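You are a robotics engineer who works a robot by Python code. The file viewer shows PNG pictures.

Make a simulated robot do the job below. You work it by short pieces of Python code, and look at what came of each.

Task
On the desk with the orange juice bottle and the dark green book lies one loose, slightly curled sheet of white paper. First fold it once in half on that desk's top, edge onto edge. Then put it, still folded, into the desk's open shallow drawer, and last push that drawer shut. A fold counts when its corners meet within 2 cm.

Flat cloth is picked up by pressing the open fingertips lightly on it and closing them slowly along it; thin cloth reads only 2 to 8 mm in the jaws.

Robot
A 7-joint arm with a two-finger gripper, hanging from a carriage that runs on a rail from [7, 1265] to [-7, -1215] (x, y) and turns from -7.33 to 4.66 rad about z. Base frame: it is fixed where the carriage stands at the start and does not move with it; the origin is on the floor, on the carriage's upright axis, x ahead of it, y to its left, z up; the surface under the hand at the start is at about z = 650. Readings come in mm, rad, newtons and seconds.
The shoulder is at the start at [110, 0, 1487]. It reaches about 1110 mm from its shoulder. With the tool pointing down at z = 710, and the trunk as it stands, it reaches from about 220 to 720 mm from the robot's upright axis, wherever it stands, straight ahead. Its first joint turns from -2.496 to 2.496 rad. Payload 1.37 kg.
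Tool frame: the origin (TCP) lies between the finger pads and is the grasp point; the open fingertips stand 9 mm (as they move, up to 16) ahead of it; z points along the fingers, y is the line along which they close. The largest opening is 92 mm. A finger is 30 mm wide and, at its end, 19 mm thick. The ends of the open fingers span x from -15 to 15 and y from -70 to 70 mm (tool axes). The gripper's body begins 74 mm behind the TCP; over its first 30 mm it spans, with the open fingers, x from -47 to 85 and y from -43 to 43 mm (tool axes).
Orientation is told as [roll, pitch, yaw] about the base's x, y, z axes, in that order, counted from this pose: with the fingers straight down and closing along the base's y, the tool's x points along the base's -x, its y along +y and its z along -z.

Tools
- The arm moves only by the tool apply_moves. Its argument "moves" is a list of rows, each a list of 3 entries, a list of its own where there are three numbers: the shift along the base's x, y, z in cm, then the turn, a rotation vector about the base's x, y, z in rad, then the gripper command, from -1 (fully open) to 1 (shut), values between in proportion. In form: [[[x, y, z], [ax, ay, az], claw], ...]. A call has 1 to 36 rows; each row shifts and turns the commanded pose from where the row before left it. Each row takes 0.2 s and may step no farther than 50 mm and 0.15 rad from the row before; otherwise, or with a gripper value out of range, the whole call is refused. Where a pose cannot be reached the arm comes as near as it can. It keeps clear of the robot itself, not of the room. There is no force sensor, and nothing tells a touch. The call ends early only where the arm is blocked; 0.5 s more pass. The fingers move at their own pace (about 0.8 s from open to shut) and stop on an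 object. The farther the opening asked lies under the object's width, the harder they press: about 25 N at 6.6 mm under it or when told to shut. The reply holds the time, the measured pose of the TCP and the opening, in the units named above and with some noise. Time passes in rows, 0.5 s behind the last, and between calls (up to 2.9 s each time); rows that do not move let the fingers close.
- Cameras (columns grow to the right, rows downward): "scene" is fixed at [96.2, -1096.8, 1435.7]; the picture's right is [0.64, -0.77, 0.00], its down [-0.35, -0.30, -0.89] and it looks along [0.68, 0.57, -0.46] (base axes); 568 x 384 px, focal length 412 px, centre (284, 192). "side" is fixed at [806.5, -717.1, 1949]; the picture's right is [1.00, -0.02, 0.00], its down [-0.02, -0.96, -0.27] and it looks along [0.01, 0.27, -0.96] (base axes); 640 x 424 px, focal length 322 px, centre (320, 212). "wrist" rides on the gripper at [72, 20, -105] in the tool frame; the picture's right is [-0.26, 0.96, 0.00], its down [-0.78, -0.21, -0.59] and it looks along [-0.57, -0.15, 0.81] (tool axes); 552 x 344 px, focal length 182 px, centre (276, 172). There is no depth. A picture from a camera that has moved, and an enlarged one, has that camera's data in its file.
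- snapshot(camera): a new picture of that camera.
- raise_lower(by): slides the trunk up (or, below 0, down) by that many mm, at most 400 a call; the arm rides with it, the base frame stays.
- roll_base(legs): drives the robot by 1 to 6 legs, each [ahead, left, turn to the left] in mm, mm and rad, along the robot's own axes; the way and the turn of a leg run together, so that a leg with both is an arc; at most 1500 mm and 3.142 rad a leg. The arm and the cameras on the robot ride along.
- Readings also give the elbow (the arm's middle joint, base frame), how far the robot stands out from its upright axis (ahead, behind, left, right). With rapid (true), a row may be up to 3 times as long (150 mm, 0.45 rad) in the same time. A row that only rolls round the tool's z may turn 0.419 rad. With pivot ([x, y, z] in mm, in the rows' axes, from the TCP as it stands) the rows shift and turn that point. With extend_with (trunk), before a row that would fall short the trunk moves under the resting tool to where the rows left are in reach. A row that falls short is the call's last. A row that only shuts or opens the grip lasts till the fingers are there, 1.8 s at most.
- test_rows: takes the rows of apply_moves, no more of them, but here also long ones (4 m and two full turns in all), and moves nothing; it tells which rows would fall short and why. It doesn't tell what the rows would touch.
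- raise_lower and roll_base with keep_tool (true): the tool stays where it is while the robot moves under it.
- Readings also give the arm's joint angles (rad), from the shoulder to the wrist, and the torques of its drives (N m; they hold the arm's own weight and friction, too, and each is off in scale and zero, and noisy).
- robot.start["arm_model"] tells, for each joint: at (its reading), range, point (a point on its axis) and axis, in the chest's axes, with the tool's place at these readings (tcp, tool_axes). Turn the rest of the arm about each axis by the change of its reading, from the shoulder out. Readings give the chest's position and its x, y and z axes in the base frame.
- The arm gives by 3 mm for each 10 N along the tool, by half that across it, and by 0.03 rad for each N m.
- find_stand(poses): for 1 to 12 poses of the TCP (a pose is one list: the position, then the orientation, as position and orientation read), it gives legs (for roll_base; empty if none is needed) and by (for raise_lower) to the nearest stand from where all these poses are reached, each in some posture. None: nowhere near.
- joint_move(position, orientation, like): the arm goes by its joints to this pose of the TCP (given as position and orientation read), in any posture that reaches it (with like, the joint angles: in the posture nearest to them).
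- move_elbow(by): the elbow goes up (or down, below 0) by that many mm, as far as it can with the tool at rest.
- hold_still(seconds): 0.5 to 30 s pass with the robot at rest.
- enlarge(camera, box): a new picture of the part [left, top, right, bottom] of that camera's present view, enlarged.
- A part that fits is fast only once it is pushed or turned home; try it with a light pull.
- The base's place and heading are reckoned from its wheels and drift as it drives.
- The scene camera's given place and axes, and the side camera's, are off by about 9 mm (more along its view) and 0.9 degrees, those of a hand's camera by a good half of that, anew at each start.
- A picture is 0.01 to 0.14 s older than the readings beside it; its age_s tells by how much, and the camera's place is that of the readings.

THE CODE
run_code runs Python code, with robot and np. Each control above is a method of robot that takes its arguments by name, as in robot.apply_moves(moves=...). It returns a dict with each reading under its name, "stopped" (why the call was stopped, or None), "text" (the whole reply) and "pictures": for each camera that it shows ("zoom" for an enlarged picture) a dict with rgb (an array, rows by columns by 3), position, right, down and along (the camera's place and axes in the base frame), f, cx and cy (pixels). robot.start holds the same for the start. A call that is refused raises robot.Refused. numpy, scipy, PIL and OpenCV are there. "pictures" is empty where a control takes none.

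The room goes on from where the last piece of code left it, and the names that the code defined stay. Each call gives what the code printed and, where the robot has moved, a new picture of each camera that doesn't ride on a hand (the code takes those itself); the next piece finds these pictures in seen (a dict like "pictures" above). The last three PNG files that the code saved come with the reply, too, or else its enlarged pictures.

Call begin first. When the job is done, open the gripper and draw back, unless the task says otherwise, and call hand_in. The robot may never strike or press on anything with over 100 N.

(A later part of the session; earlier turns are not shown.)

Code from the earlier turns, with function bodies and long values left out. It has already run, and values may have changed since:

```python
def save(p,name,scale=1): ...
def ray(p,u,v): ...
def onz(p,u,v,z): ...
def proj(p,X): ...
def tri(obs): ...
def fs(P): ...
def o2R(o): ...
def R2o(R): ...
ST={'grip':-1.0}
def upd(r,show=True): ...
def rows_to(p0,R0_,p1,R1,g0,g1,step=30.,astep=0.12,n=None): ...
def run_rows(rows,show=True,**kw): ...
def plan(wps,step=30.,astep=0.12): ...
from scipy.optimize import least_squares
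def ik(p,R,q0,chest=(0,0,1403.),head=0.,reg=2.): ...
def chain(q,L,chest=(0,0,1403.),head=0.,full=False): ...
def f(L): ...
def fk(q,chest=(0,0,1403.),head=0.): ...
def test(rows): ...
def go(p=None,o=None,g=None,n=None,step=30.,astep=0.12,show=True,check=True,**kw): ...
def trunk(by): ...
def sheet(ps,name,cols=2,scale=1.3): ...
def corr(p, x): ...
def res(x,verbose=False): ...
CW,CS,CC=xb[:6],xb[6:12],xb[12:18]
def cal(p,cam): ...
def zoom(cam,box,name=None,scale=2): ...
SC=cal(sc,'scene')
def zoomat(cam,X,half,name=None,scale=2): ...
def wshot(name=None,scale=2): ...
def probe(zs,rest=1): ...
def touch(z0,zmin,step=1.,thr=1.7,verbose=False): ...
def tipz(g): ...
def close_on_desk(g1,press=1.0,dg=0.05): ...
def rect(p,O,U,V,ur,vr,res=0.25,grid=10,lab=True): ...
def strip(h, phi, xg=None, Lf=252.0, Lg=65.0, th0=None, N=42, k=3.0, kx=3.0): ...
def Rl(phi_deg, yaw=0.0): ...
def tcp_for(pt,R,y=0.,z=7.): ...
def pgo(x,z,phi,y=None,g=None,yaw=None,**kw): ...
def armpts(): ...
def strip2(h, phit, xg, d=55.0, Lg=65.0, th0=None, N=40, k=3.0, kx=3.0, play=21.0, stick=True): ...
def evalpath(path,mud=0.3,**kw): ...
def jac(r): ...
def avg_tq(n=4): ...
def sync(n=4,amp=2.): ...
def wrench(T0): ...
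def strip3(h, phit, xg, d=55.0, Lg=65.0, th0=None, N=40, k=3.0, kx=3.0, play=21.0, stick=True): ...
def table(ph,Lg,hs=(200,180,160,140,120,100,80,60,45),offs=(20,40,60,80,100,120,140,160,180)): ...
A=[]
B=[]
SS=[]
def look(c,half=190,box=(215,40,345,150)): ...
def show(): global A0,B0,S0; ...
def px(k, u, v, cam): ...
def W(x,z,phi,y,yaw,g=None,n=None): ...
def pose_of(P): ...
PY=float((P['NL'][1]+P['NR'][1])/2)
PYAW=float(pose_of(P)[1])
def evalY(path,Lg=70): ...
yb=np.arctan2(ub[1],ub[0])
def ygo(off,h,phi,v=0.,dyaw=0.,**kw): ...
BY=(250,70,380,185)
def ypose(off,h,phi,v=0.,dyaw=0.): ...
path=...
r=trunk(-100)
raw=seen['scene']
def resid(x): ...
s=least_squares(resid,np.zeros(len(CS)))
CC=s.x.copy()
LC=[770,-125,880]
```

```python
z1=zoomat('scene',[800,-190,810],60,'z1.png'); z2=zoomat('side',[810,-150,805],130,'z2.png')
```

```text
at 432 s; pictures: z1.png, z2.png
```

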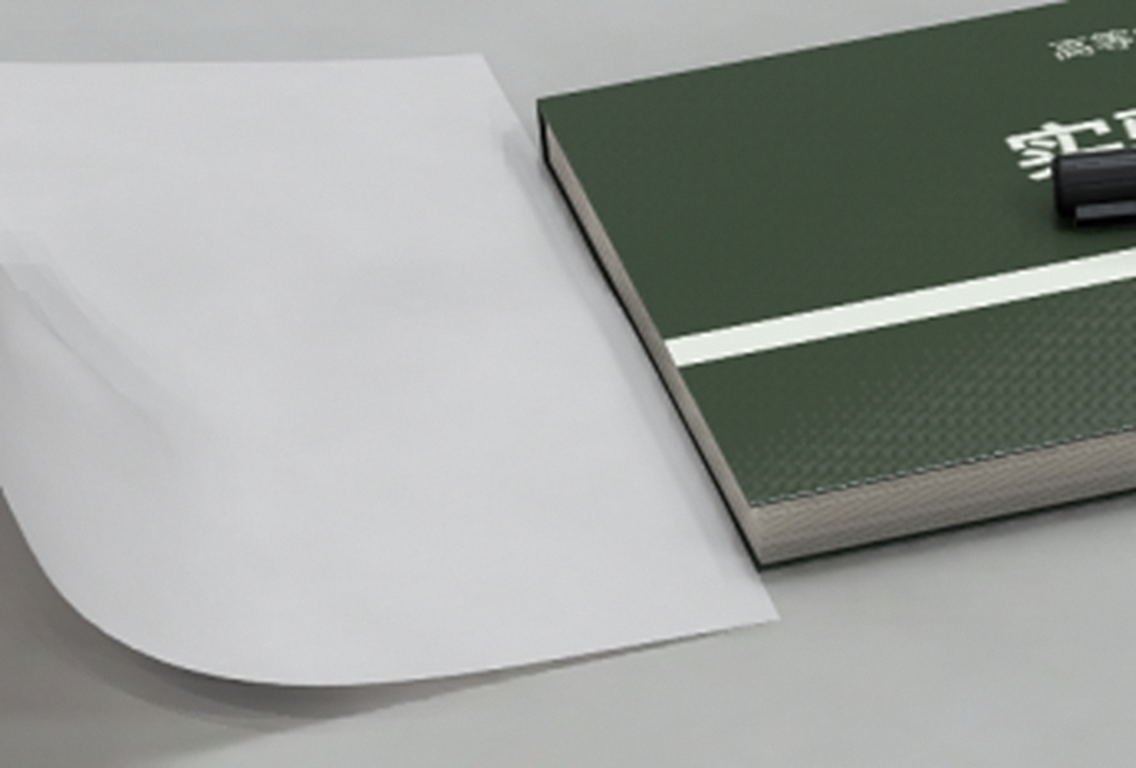

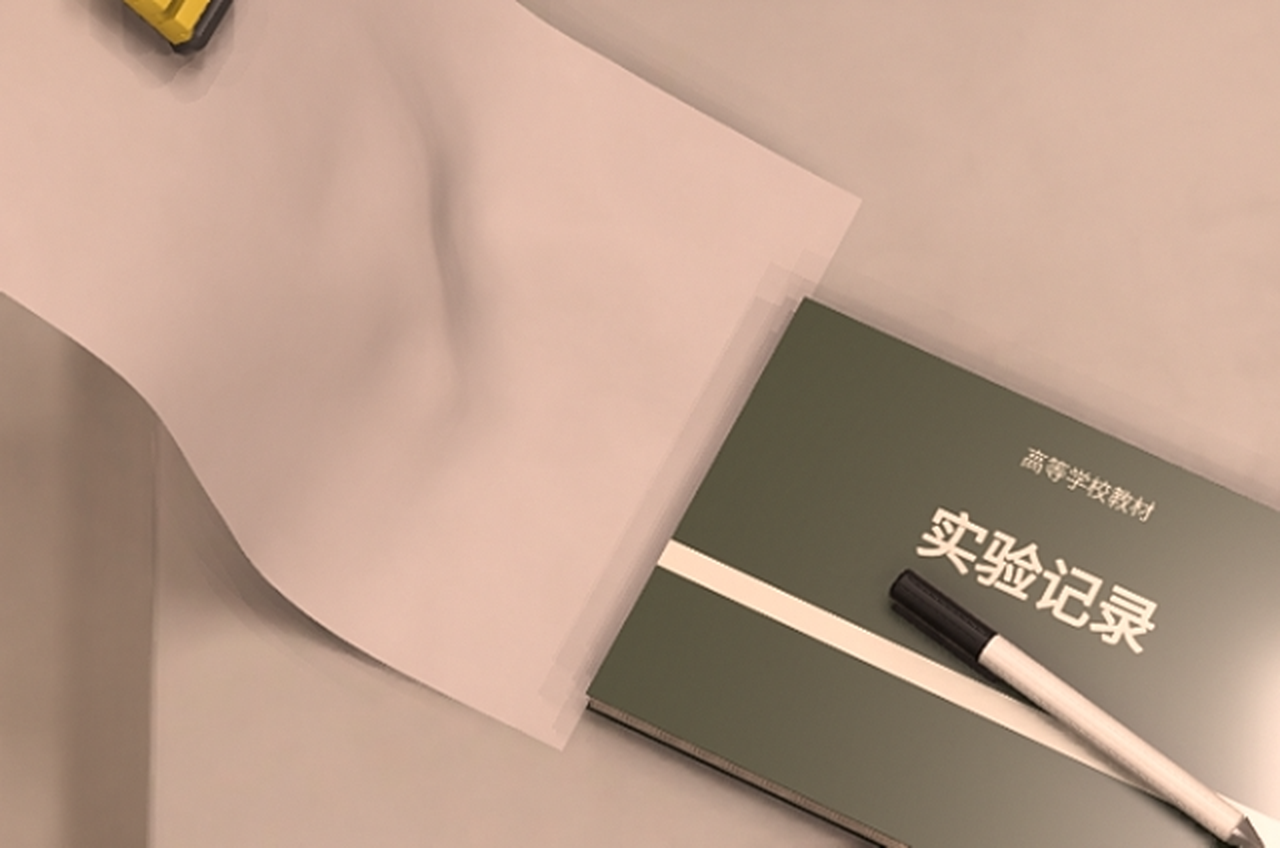

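```python
for w_ in [(155,150,72),(140,160,64),(120,160,56),(105,152,44)]:
    ygo(*w_,step=12.,astep=0.08)
    if ST['bad']: break
    look(LC,170,BY)
show()
```

```text
t 432.8 p [691.6, -83.8, 953.3] o [1.265, 0.002, -2.062] w 3.3 q [-0.012, 0.002, -0.187, 0.511, -0.84, -0.271, 1.972] elb [270.7, 74.5, 952.5] stopped None
t 434.0 p [705.6, -93.4, 965.1] o [1.119, 0.007, -2.069] w 3.3 q [-0.007, 0.035, -0.164, 0.527, -0.702, -0.365, 1.852] elb [306.1, 64.1, 973.4] stopped None
t 435.2 p [723.1, -103.1, 963.4] o [0.982, 0.0, -2.067] w 3.3 q [0.028, 0.073, -0.14, 0.52, -0.613, -0.44, 1.799] elb [343.4, 49.2, 992.1] stopped None
t 436.6 p [738.3, -110.3, 959.1] o [0.773, -0.001, -2.069] w 3.3 q [0.093, 0.124, -0.148, 0.497, -0.553, -0.527, 1.742] elb [395.1, 34.3, 1022.6] stopped None
at 437 s; pictures: scene, side, a.png, b.png, c.png
```

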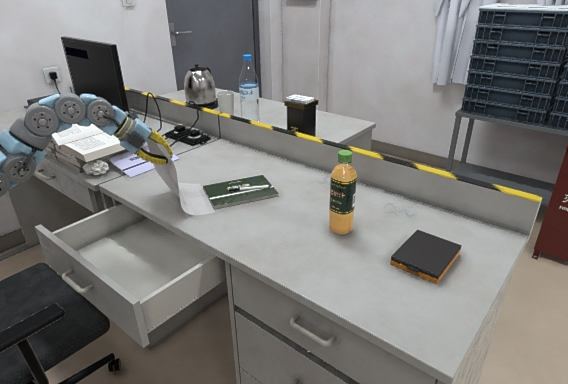

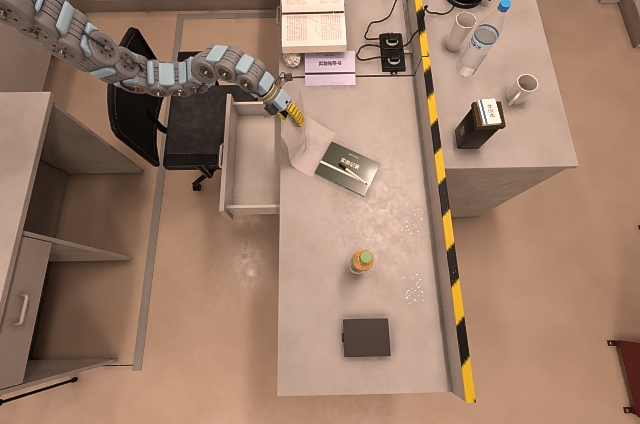

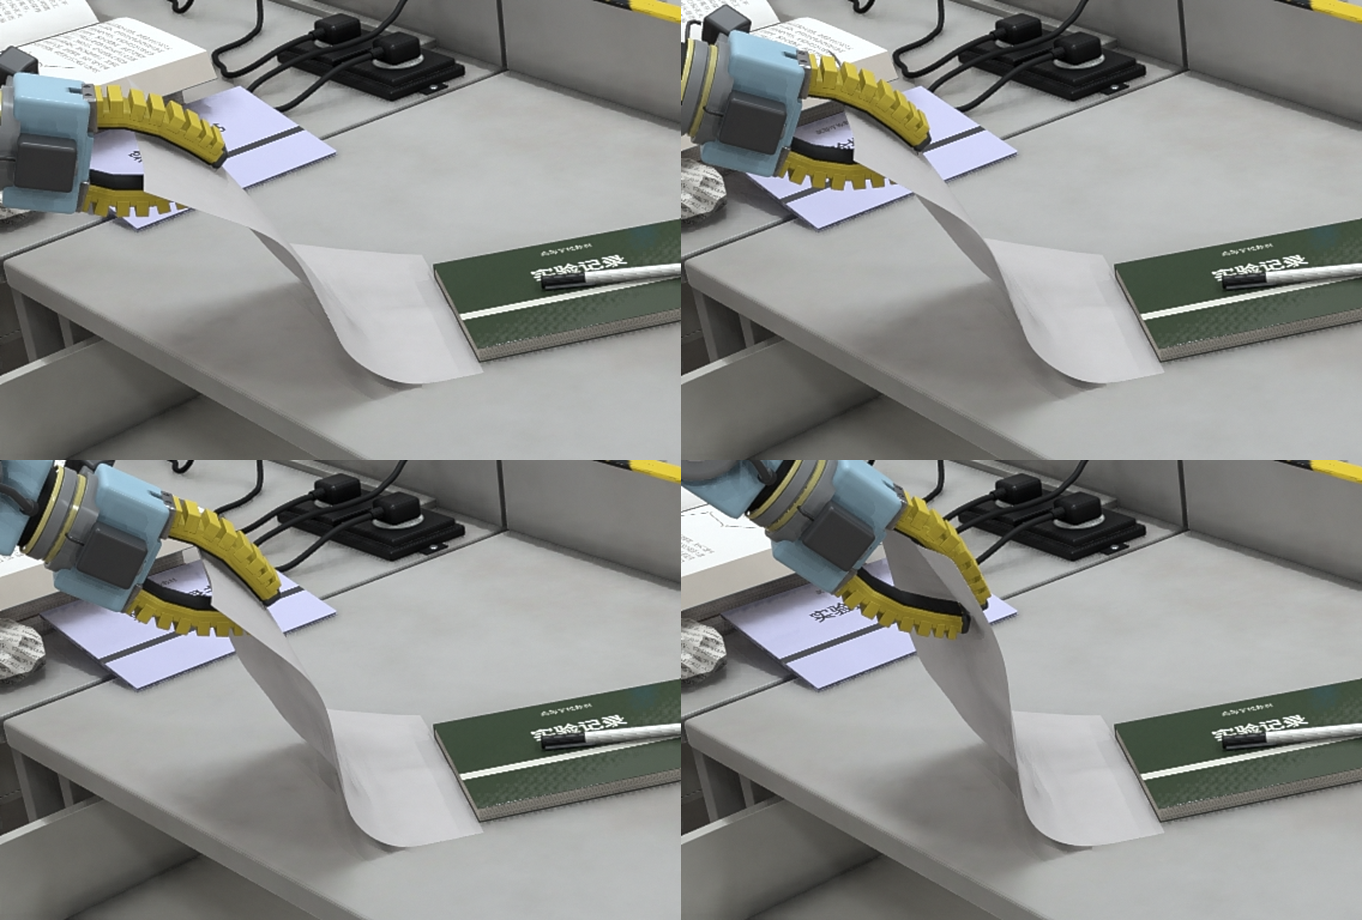

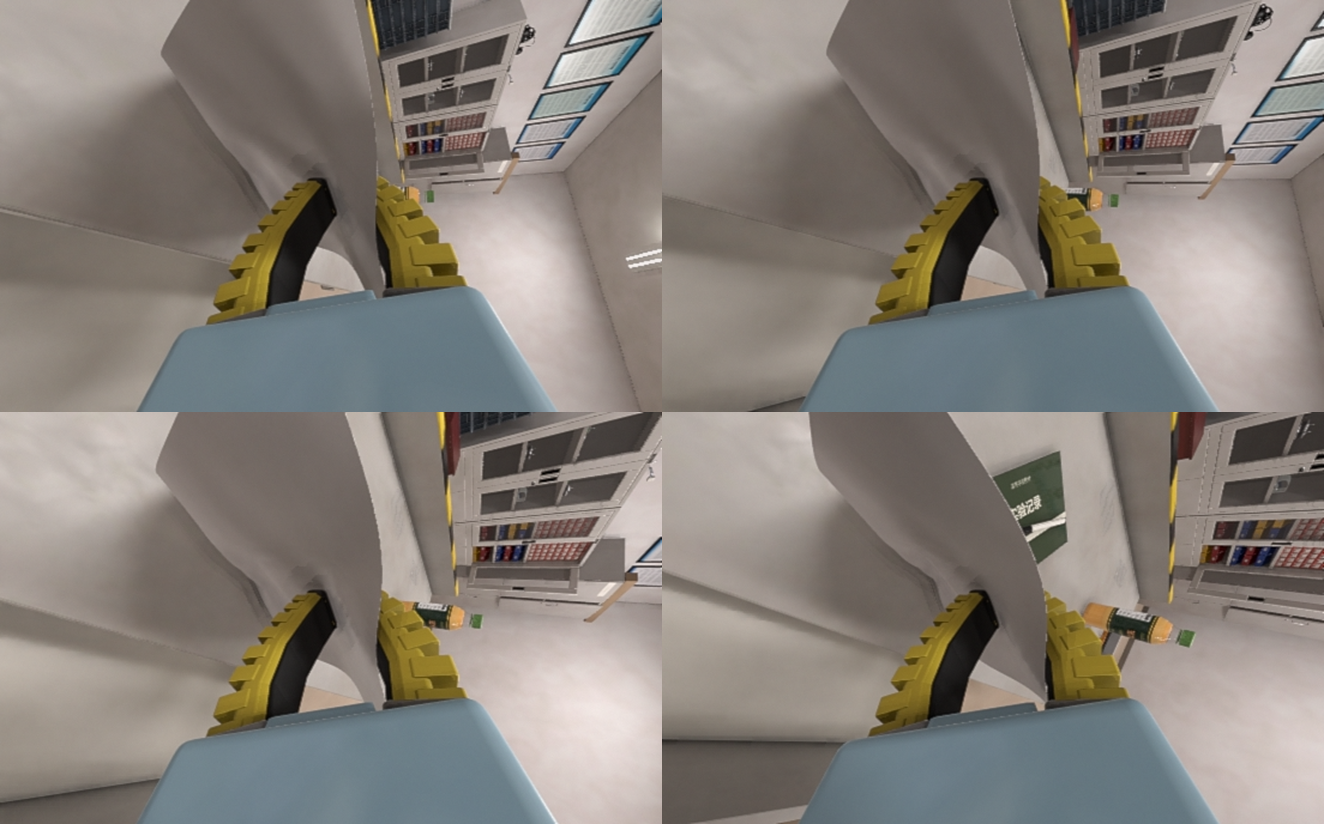

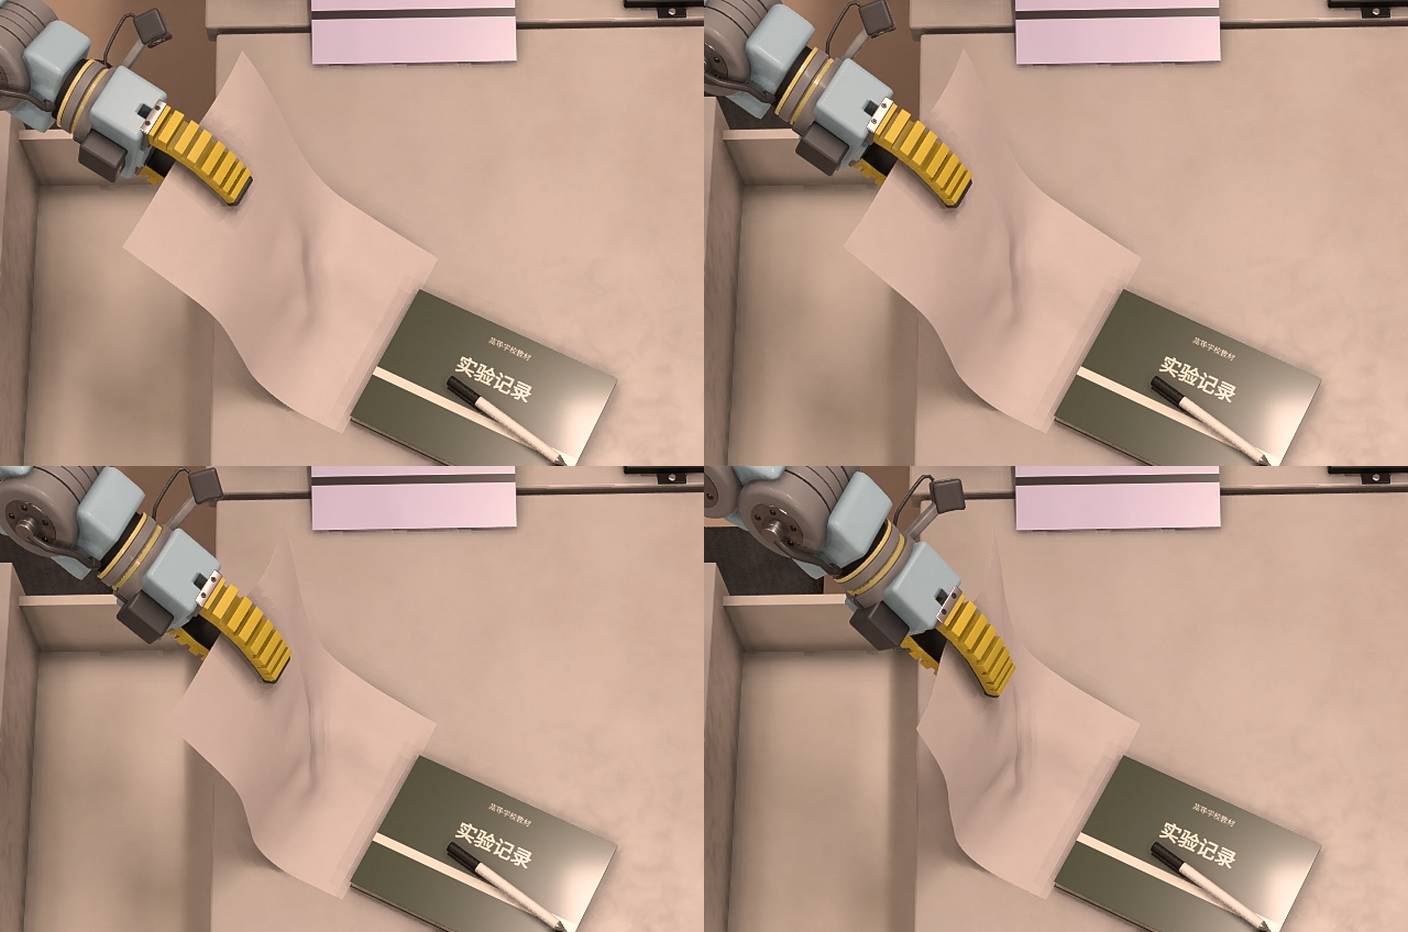

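```python
for w_ in [(97,142,32),(88,130,20),(80,115,8),(75,98,0)]:
    ygo(*w_,step=12.,astep=0.08)
    if ST['bad']: break
    look(LC,170,BY)
show()
```

```text
t 437.8 p [744.9, -114.6, 949.0] o [0.559, -0.001, -2.065] w 3.3 q [0.173, 0.175, -0.162, 0.463, -0.506, -0.6, 1.716] elb [437.3, 12.8, 1052.0] stopped None
t 439.3 p [754.2, -119.2, 937.7] o [0.356, -0.001, -2.066] w 3.3 q [0.274, 0.227, -0.185, 0.401, -0.457, -0.644, 1.737] elb [478.9, -13.1, 1086.4] stopped None
t 440.7 p [761.6, -124.9, 922.9] o [0.143, -0.004, -2.066] w 3.3 q [0.4, 0.293, -0.215, 0.305, -0.363, -0.661, 1.815] elb [517.8, -52.9, 1121.6] stopped None
t 442.7 p [767.7, -128.2, 905.1] o [0.004, -0.006, -2.066] w 3.3 q [0.482, 0.354, -0.22, 0.201, -0.229, -0.634, 1.899] elb [542.9, -89.0, 1154.8] stopped None
at 443 s; pictures: scene, side, a.png, b.png, c.png
```

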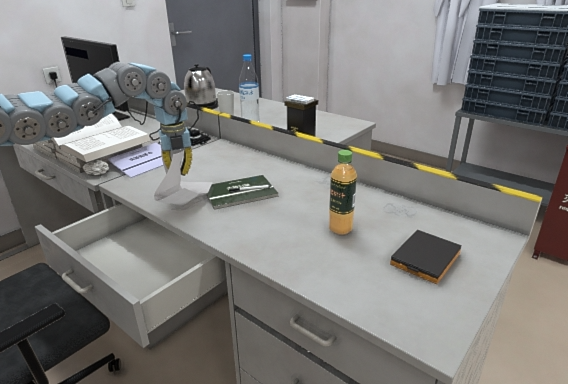

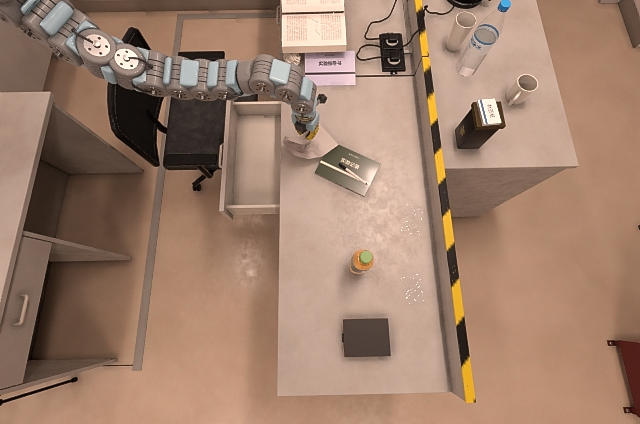

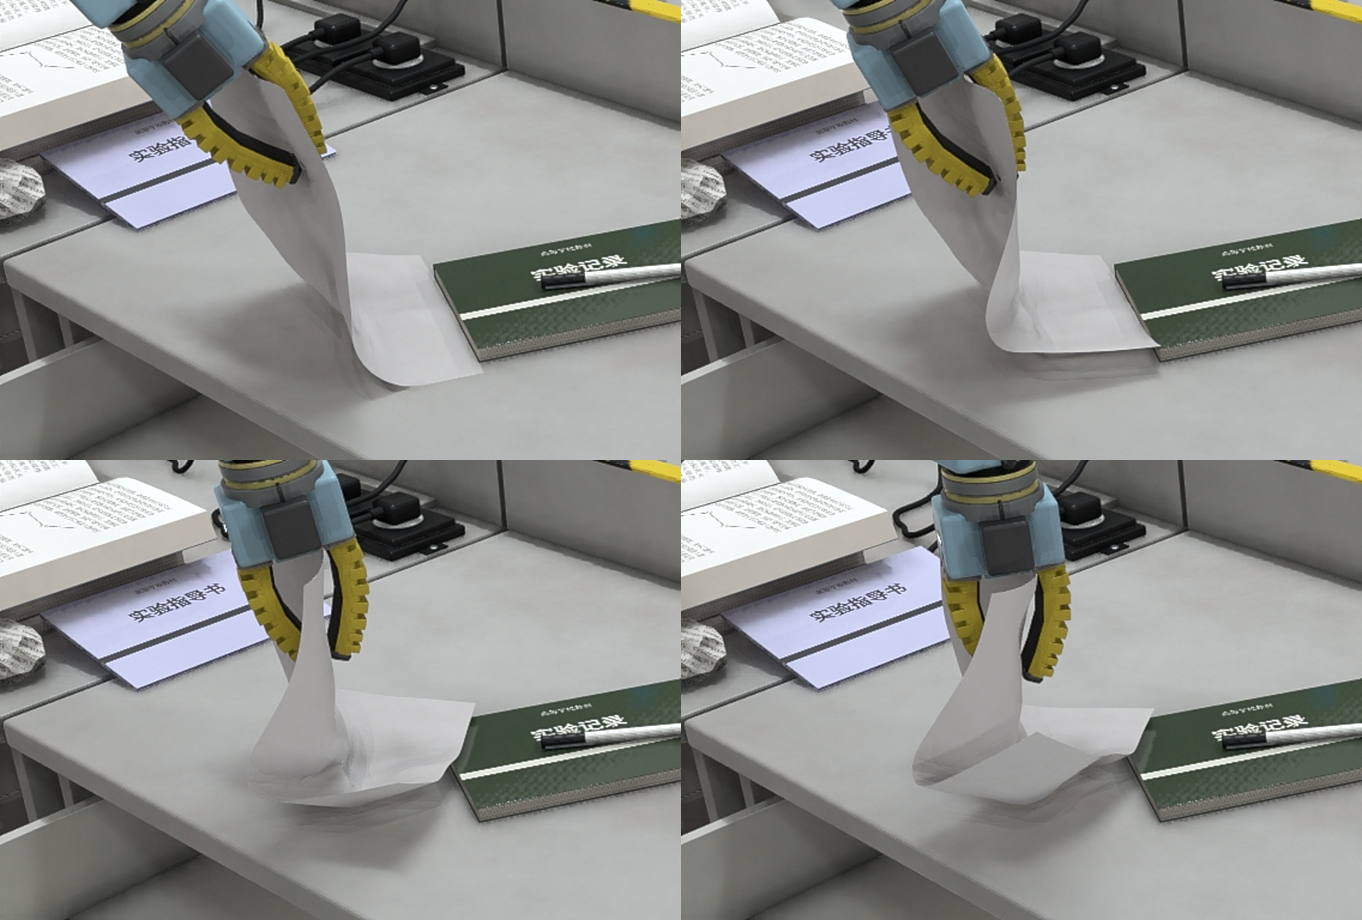

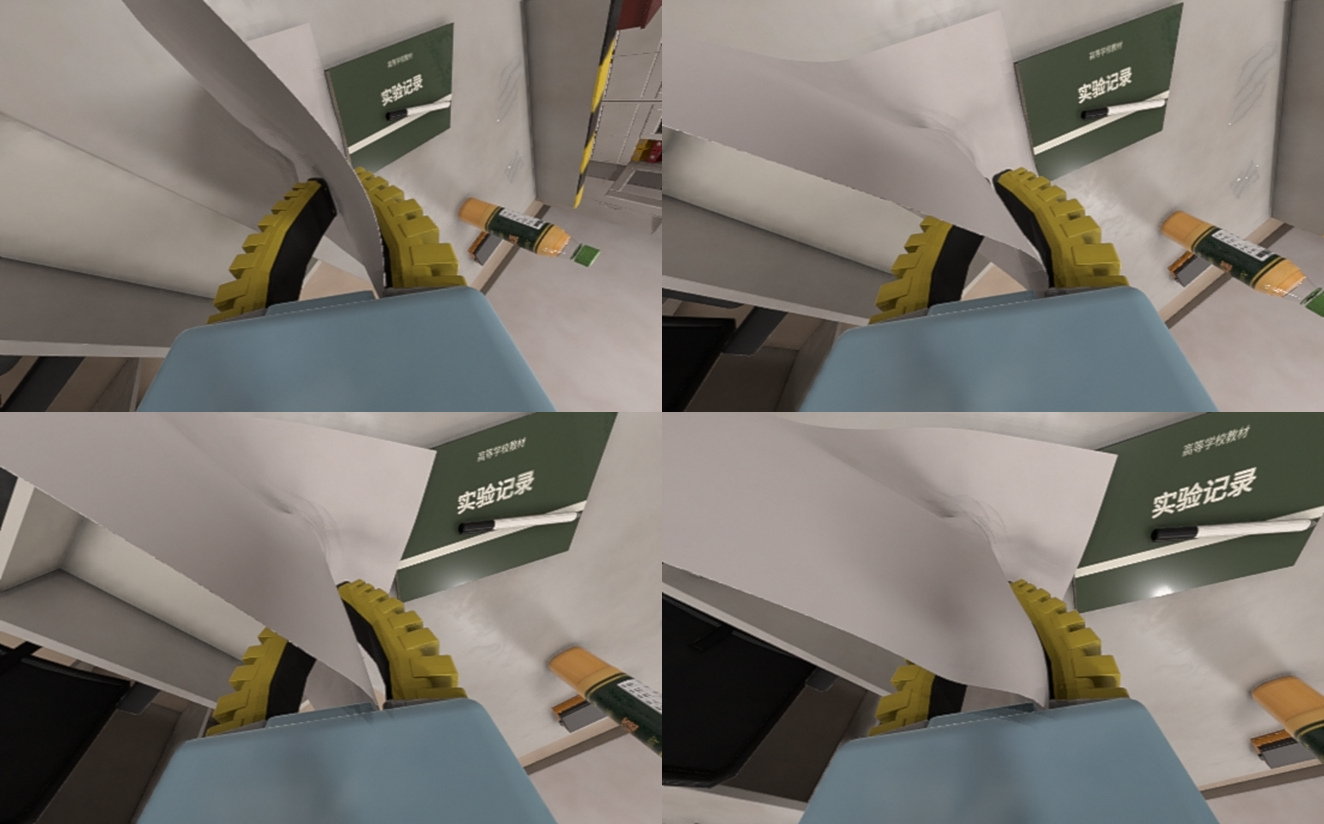

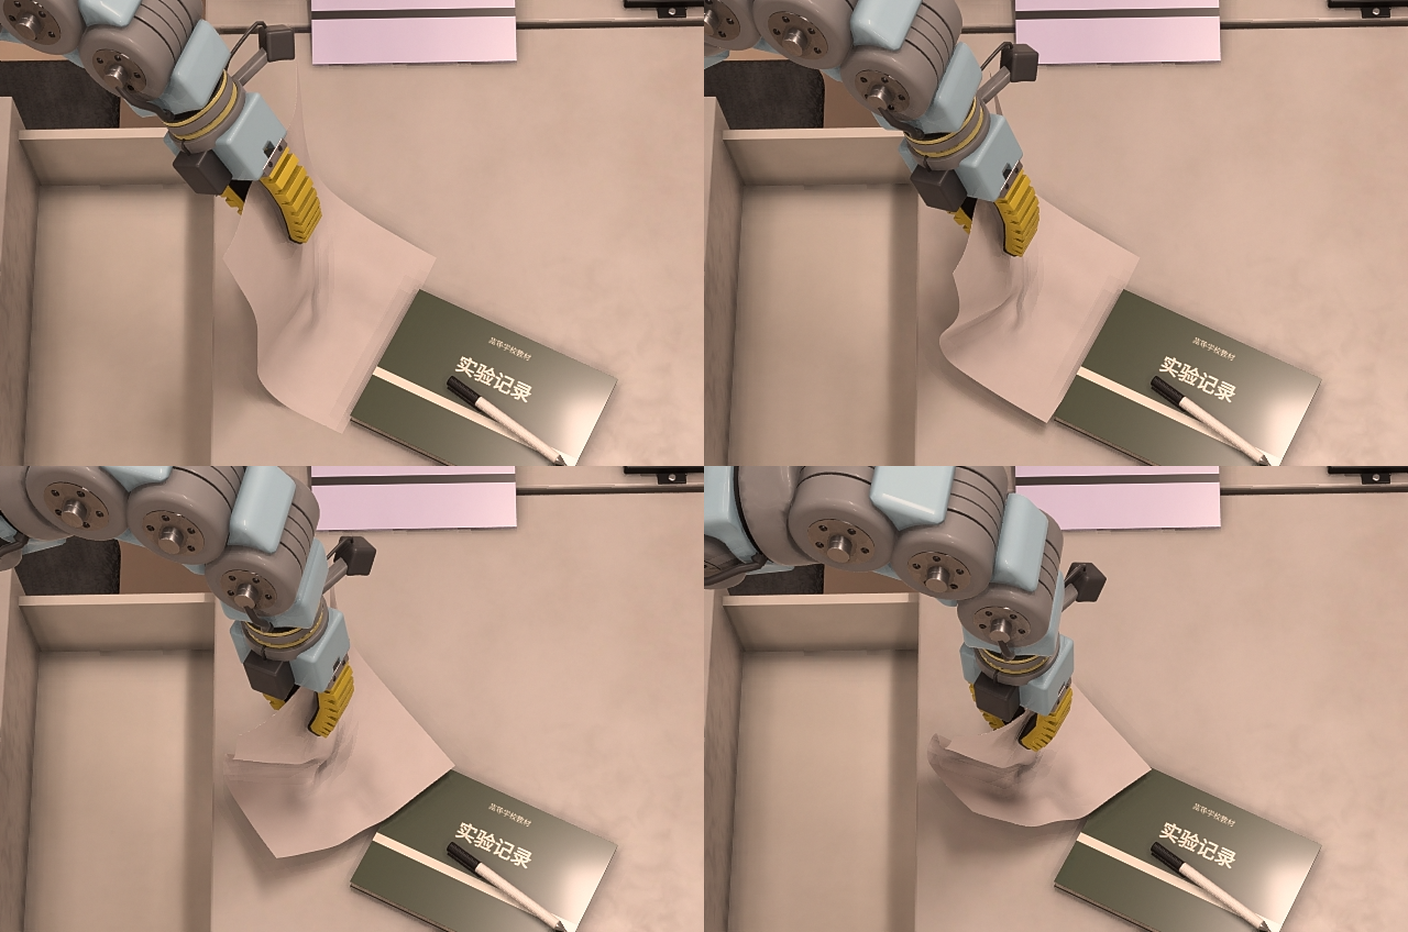

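```python
for w_ in [(88,135,20),(105,175,44),(125,215,70),(135,255,88)]:
    ygo(*w_,step=15.,astep=0.10)
    if ST['bad']: break
    look([760,-125,920],190,BY)
show()
```

```text
t 444.7 p [753.2, -119.1, 941.6] o [0.348, 0.002, -2.063] w 3.3 q [0.599, 0.227, -0.497, 0.347, -0.915, -0.6, 1.635] elb [479.9, 7.9, 1114.4] stopped None
t 446.7 p [737.6, -111.5, 981.3] o [0.764, -0.001, -2.063] w 3.3 q [0.311, 0.133, -0.503, 0.476, -1.054, -0.456, 1.443] elb [407.2, 96.5, 1082.5] stopped None
t 449.1 p [717.8, -99.9, 1018.2] o [1.22, 0.002, -2.067] w 3.3 q [0.154, 0.042, -0.483, 0.522, -0.932, -0.253, 1.422] elb [329.5, 133.1, 1037.3] stopped None
t 450.5 p [709.9, -94.2, 1057.1] o [1.533, 0.001, -2.066] w 3.3 q [0.155, 0.005, -0.466, 0.51, -0.845, -0.11, 1.433] elb [298.4, 136.1, 1012.7] stopped None
at 451 s; pictures: scene, side, a.png, b.png, c.png
```

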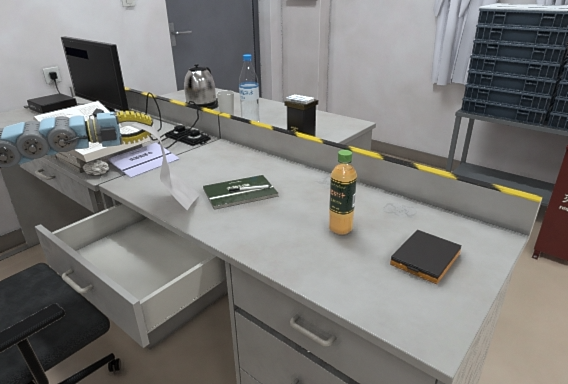

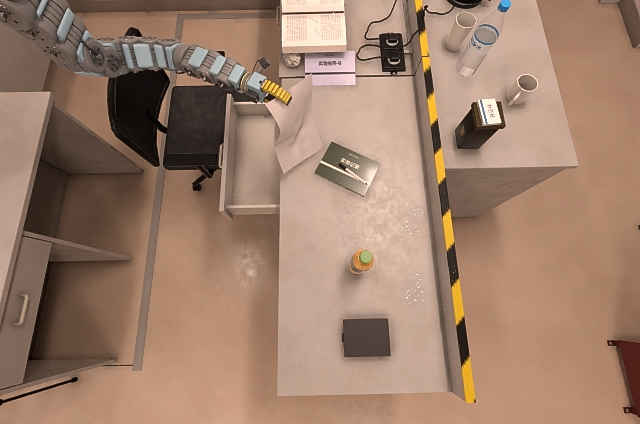

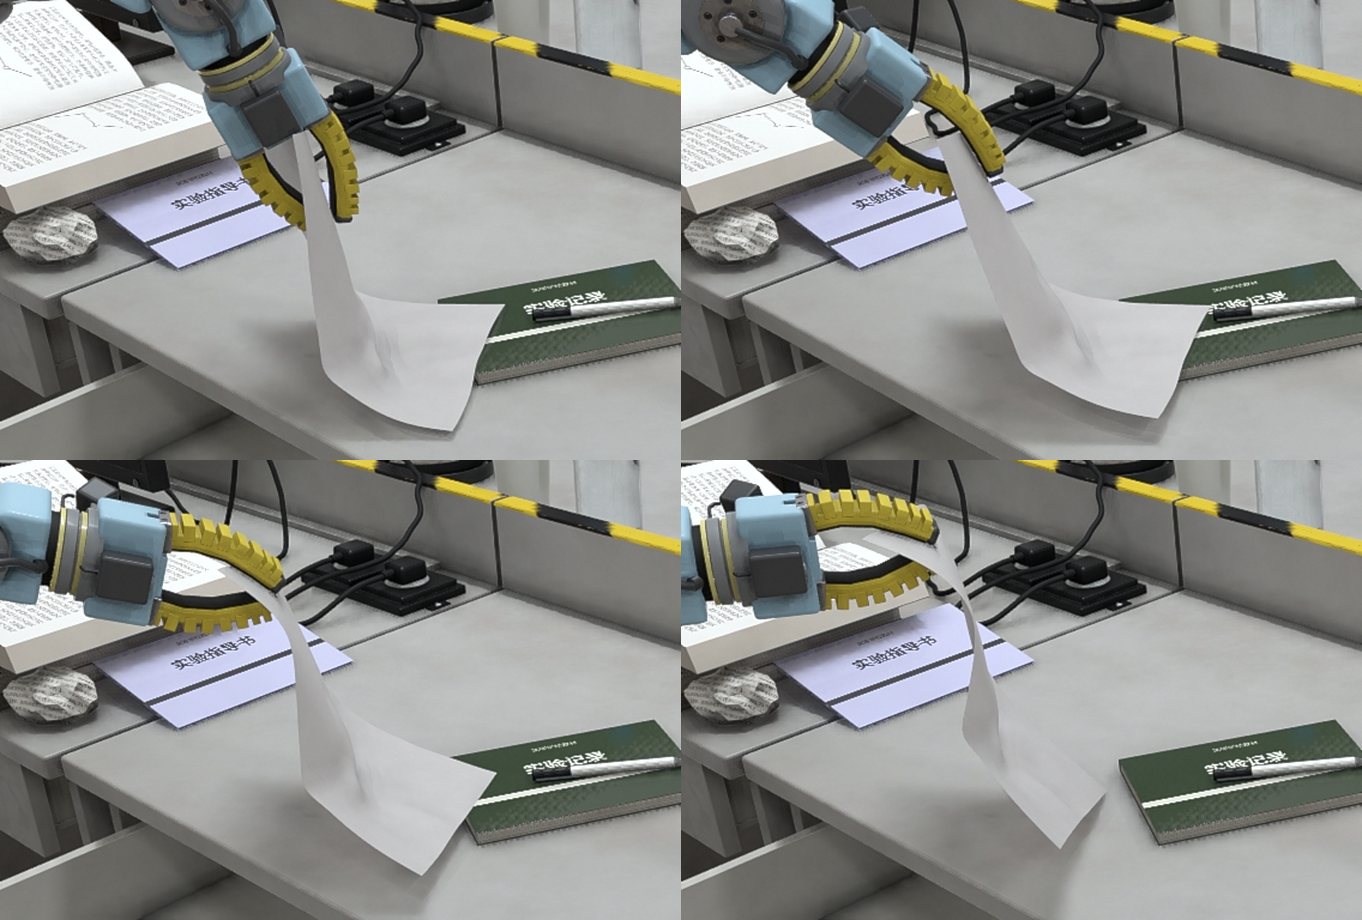

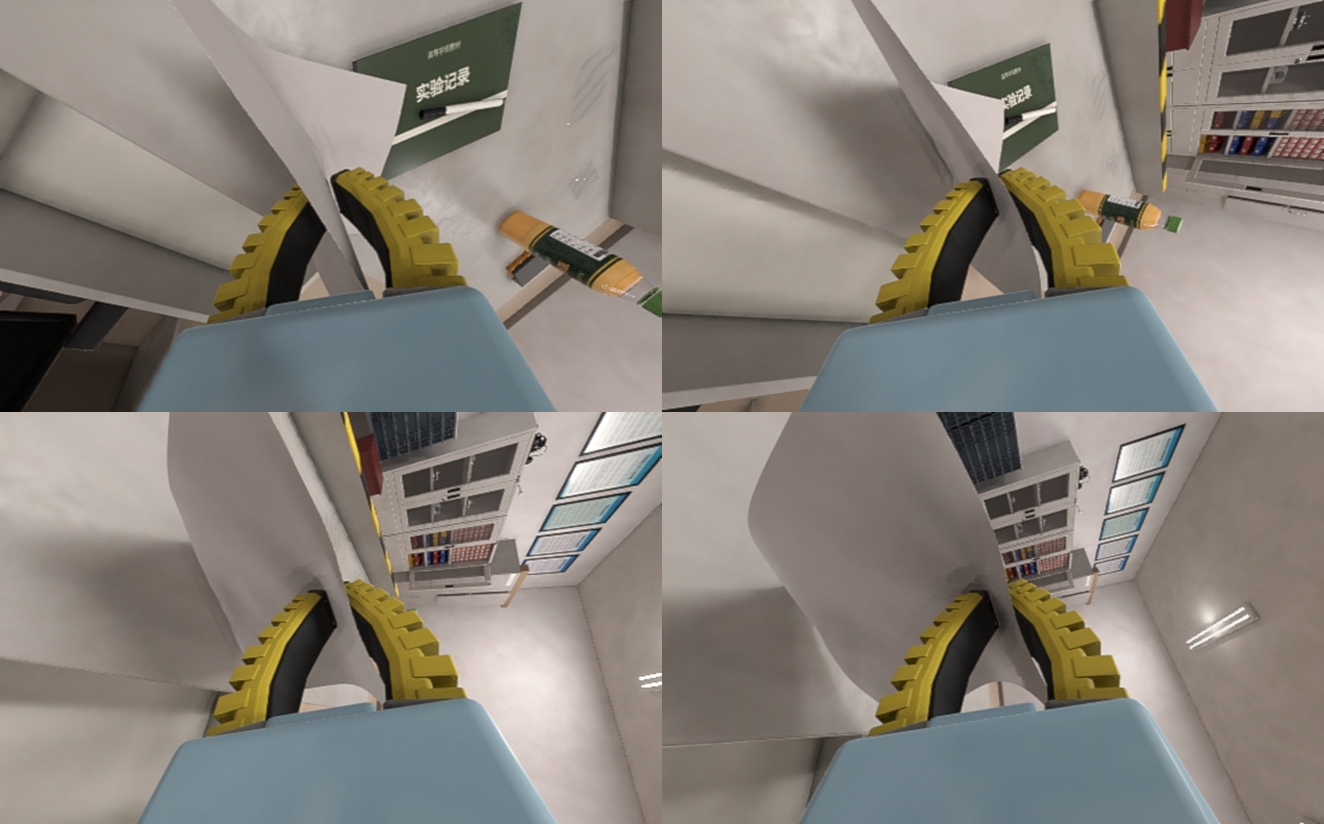

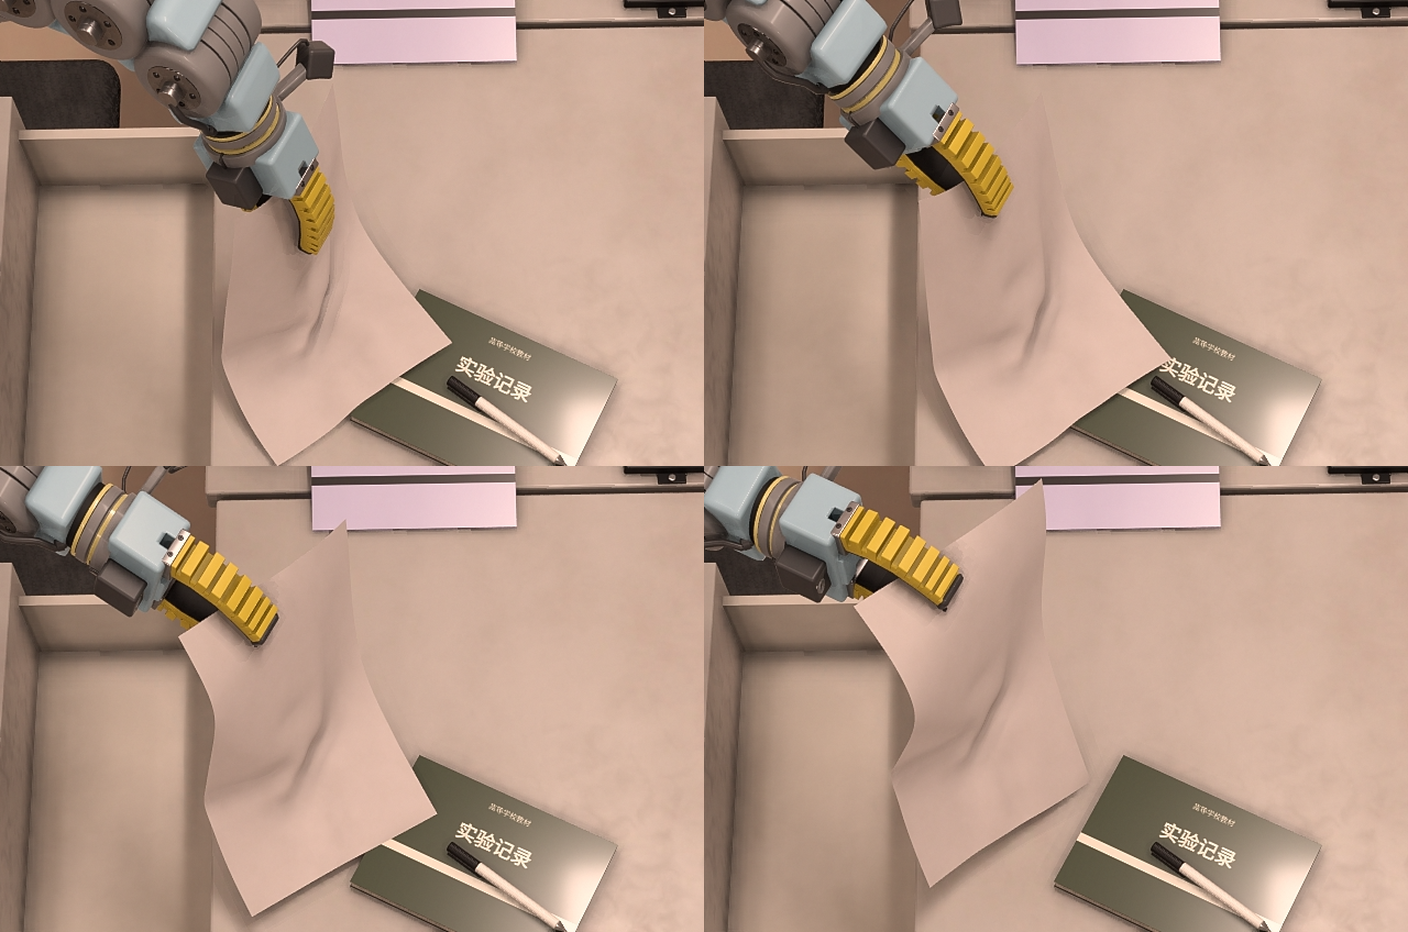

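```python
print(PY,PYAW)
pgo(716,1085,92,y=-90,yaw=yb,step=12.)
look([760,-100,950],220,(230,30,380,170))
pgo(745,1085,92,y=-20,yaw=-0.1,step=12.,astep=0.06)
look([760,-50,950],220,(230,30,380,170))
pgo(765,1085,92,y=20,yaw=0.3,step=12.,astep=0.06)
look([760,0,950],220,(230,30,380,170))
show()
```

```text
18.25 0.00430530814306828
t 452.4 p [710.0, -85.6, 1087.4] o [1.604, 0.004, -2.066] w 3.3 q [0.129, 0.012, -0.487, 0.513, -0.869, -0.087, 1.408] elb [301.3, 143.7, 1019.2] stopped None
t 454.5 p [739.2, -20.3, 1087.2] o [1.605, 0.006, -1.674] w 3.3 q [0.012, 0.023, -0.086, 0.539, -0.166, -0.202, 1.538] elb [298.3, 30.4, 955.1] stopped None
t 457.2 p [756.9, 18.9, 1086.0] o [1.609, 0.006, -1.273] w 3.3 q [-0.035, 0.045, 0.314, 0.494, 0.709, -0.14, 1.576] elb [314.9, -116.4, 988.0] stopped None
at 458 s; pictures: scene, side, a.png, b.png, c.png
```

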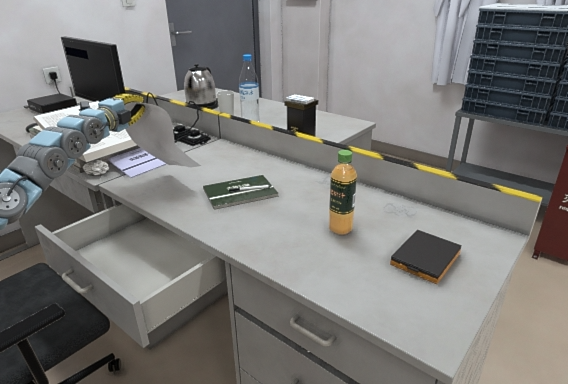

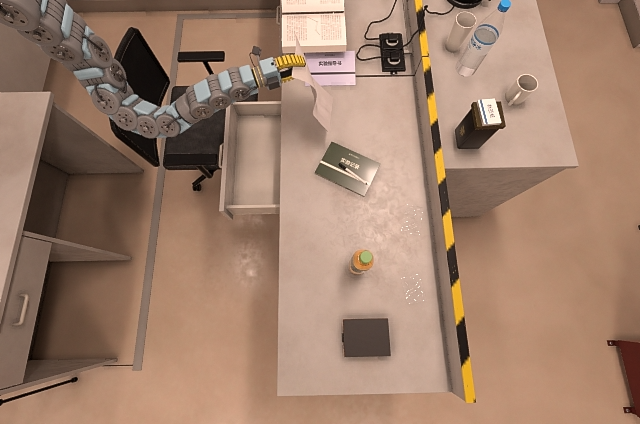

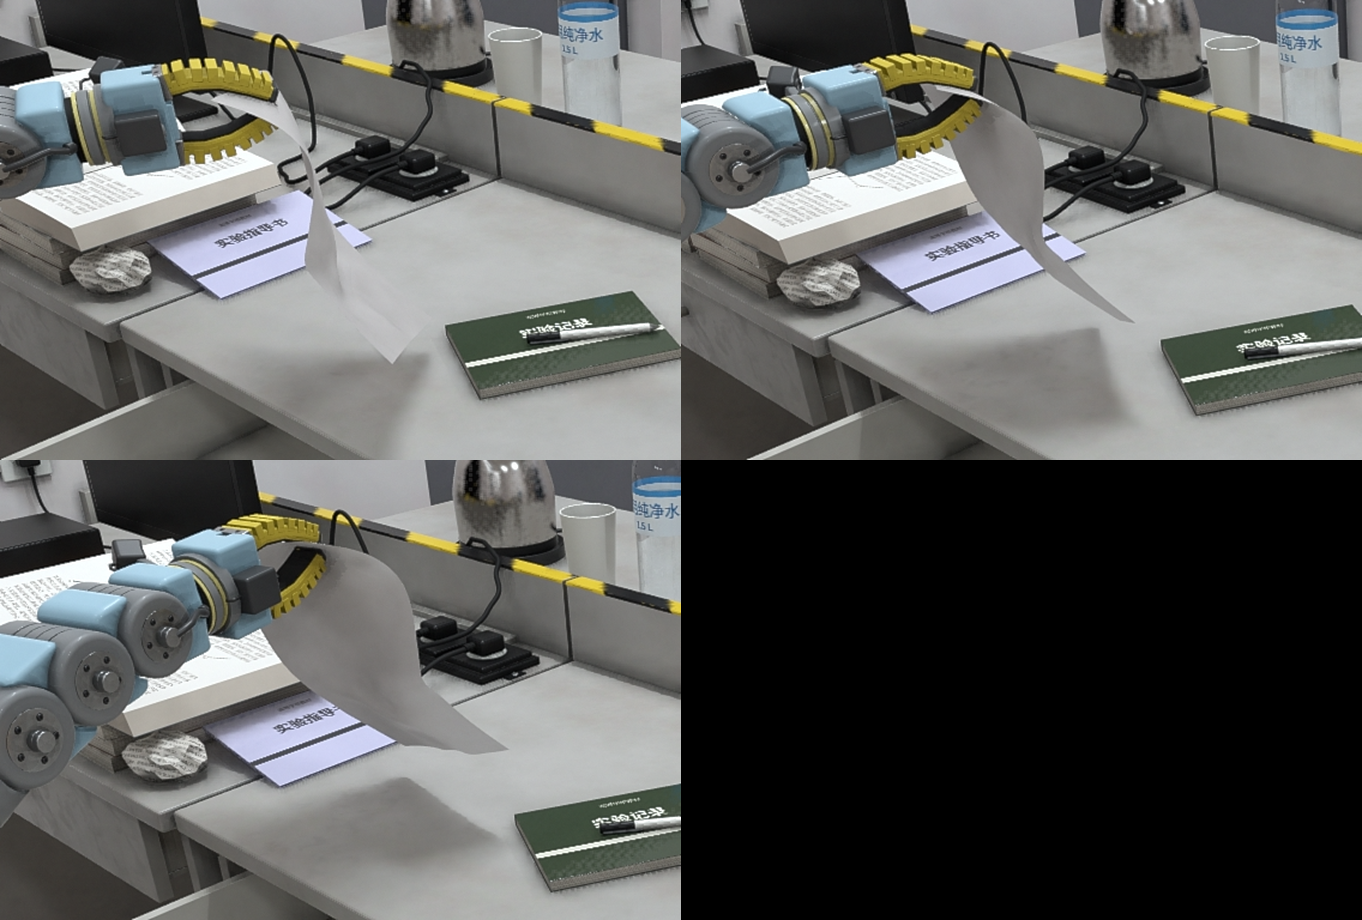

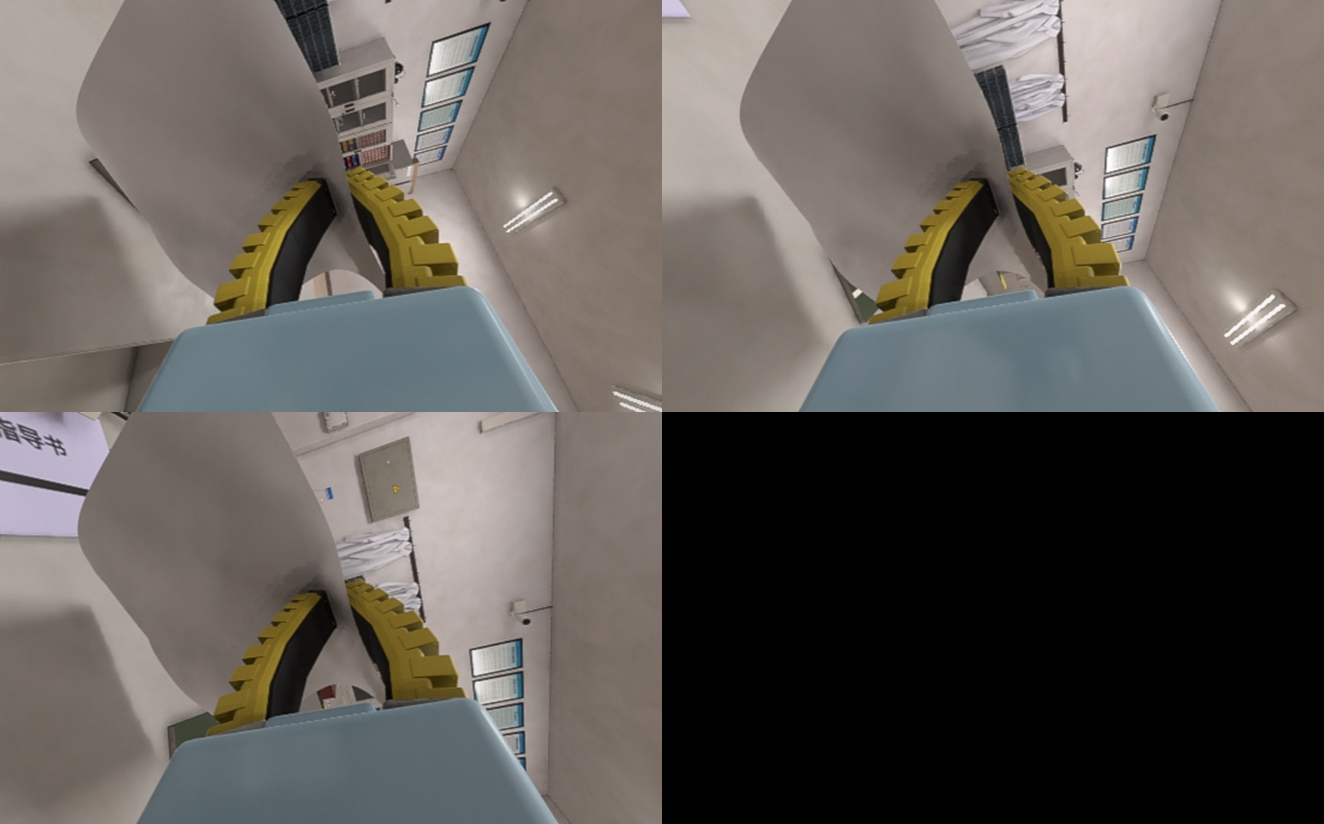

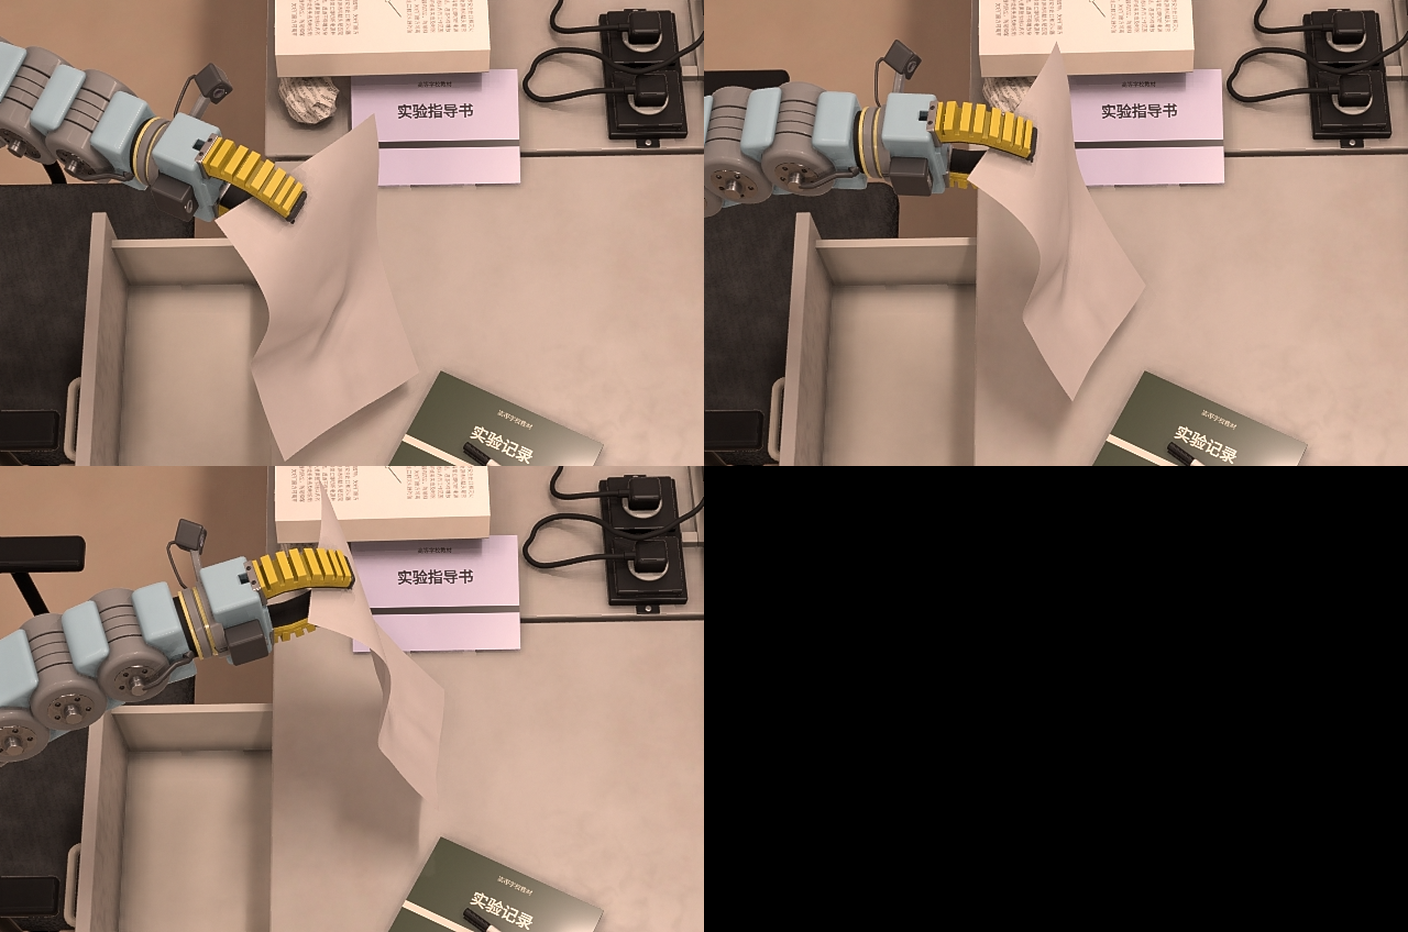

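```python
for (x,z,ph,yw) in [(750,1010,88,0.42),(715,950,82,0.48),(680,885,74,0.48),(660,840,66,0.48)]:
    pgo(x,z,ph,y=20,yaw=yw,step=12.,astep=0.06)
    if ST['bad']: break
    look([760,0,880],200,(230,30,380,170))
show()
```

```text
t 459.9 p [742.7, 17.3, 1010.5] o [1.537, 0.009, -1.154] w 3.3 q [-0.41, -0.035, 0.644, 0.393, 1.197, 0.024, 1.669] elb [305.4, -175.7, 1040.0] stopped None
t 462.0 p [708.7, 18.3, 954.7] o [1.437, 0.001, -1.097] w 3.3 q [-0.389, -0.061, 0.63, 0.394, 0.234, 0.03, 2.583] elb [283.4, -185.2, 1027.3] stopped None
t 464.1 p [673.4, 16.6, 888.5] o [1.297, -0.003, -1.098] w 3.3 q [-0.433, -0.098, 0.634, 0.398, 0.253, 0.009, 2.569] elb [261.4, -185.9, 1021.4] stopped None
TEST: would fall short: row 2, 4 (row 2: joint 3, 7 at its end (1 is at the shoulder); short by 8.0 mm and 0.035 rad; another posture of the arm reaches the last pose; with extend_with the robot looks for a place from which the rows are in reach)
at 464 s; pictures: scene, side, a.png, b.png, c.png
```

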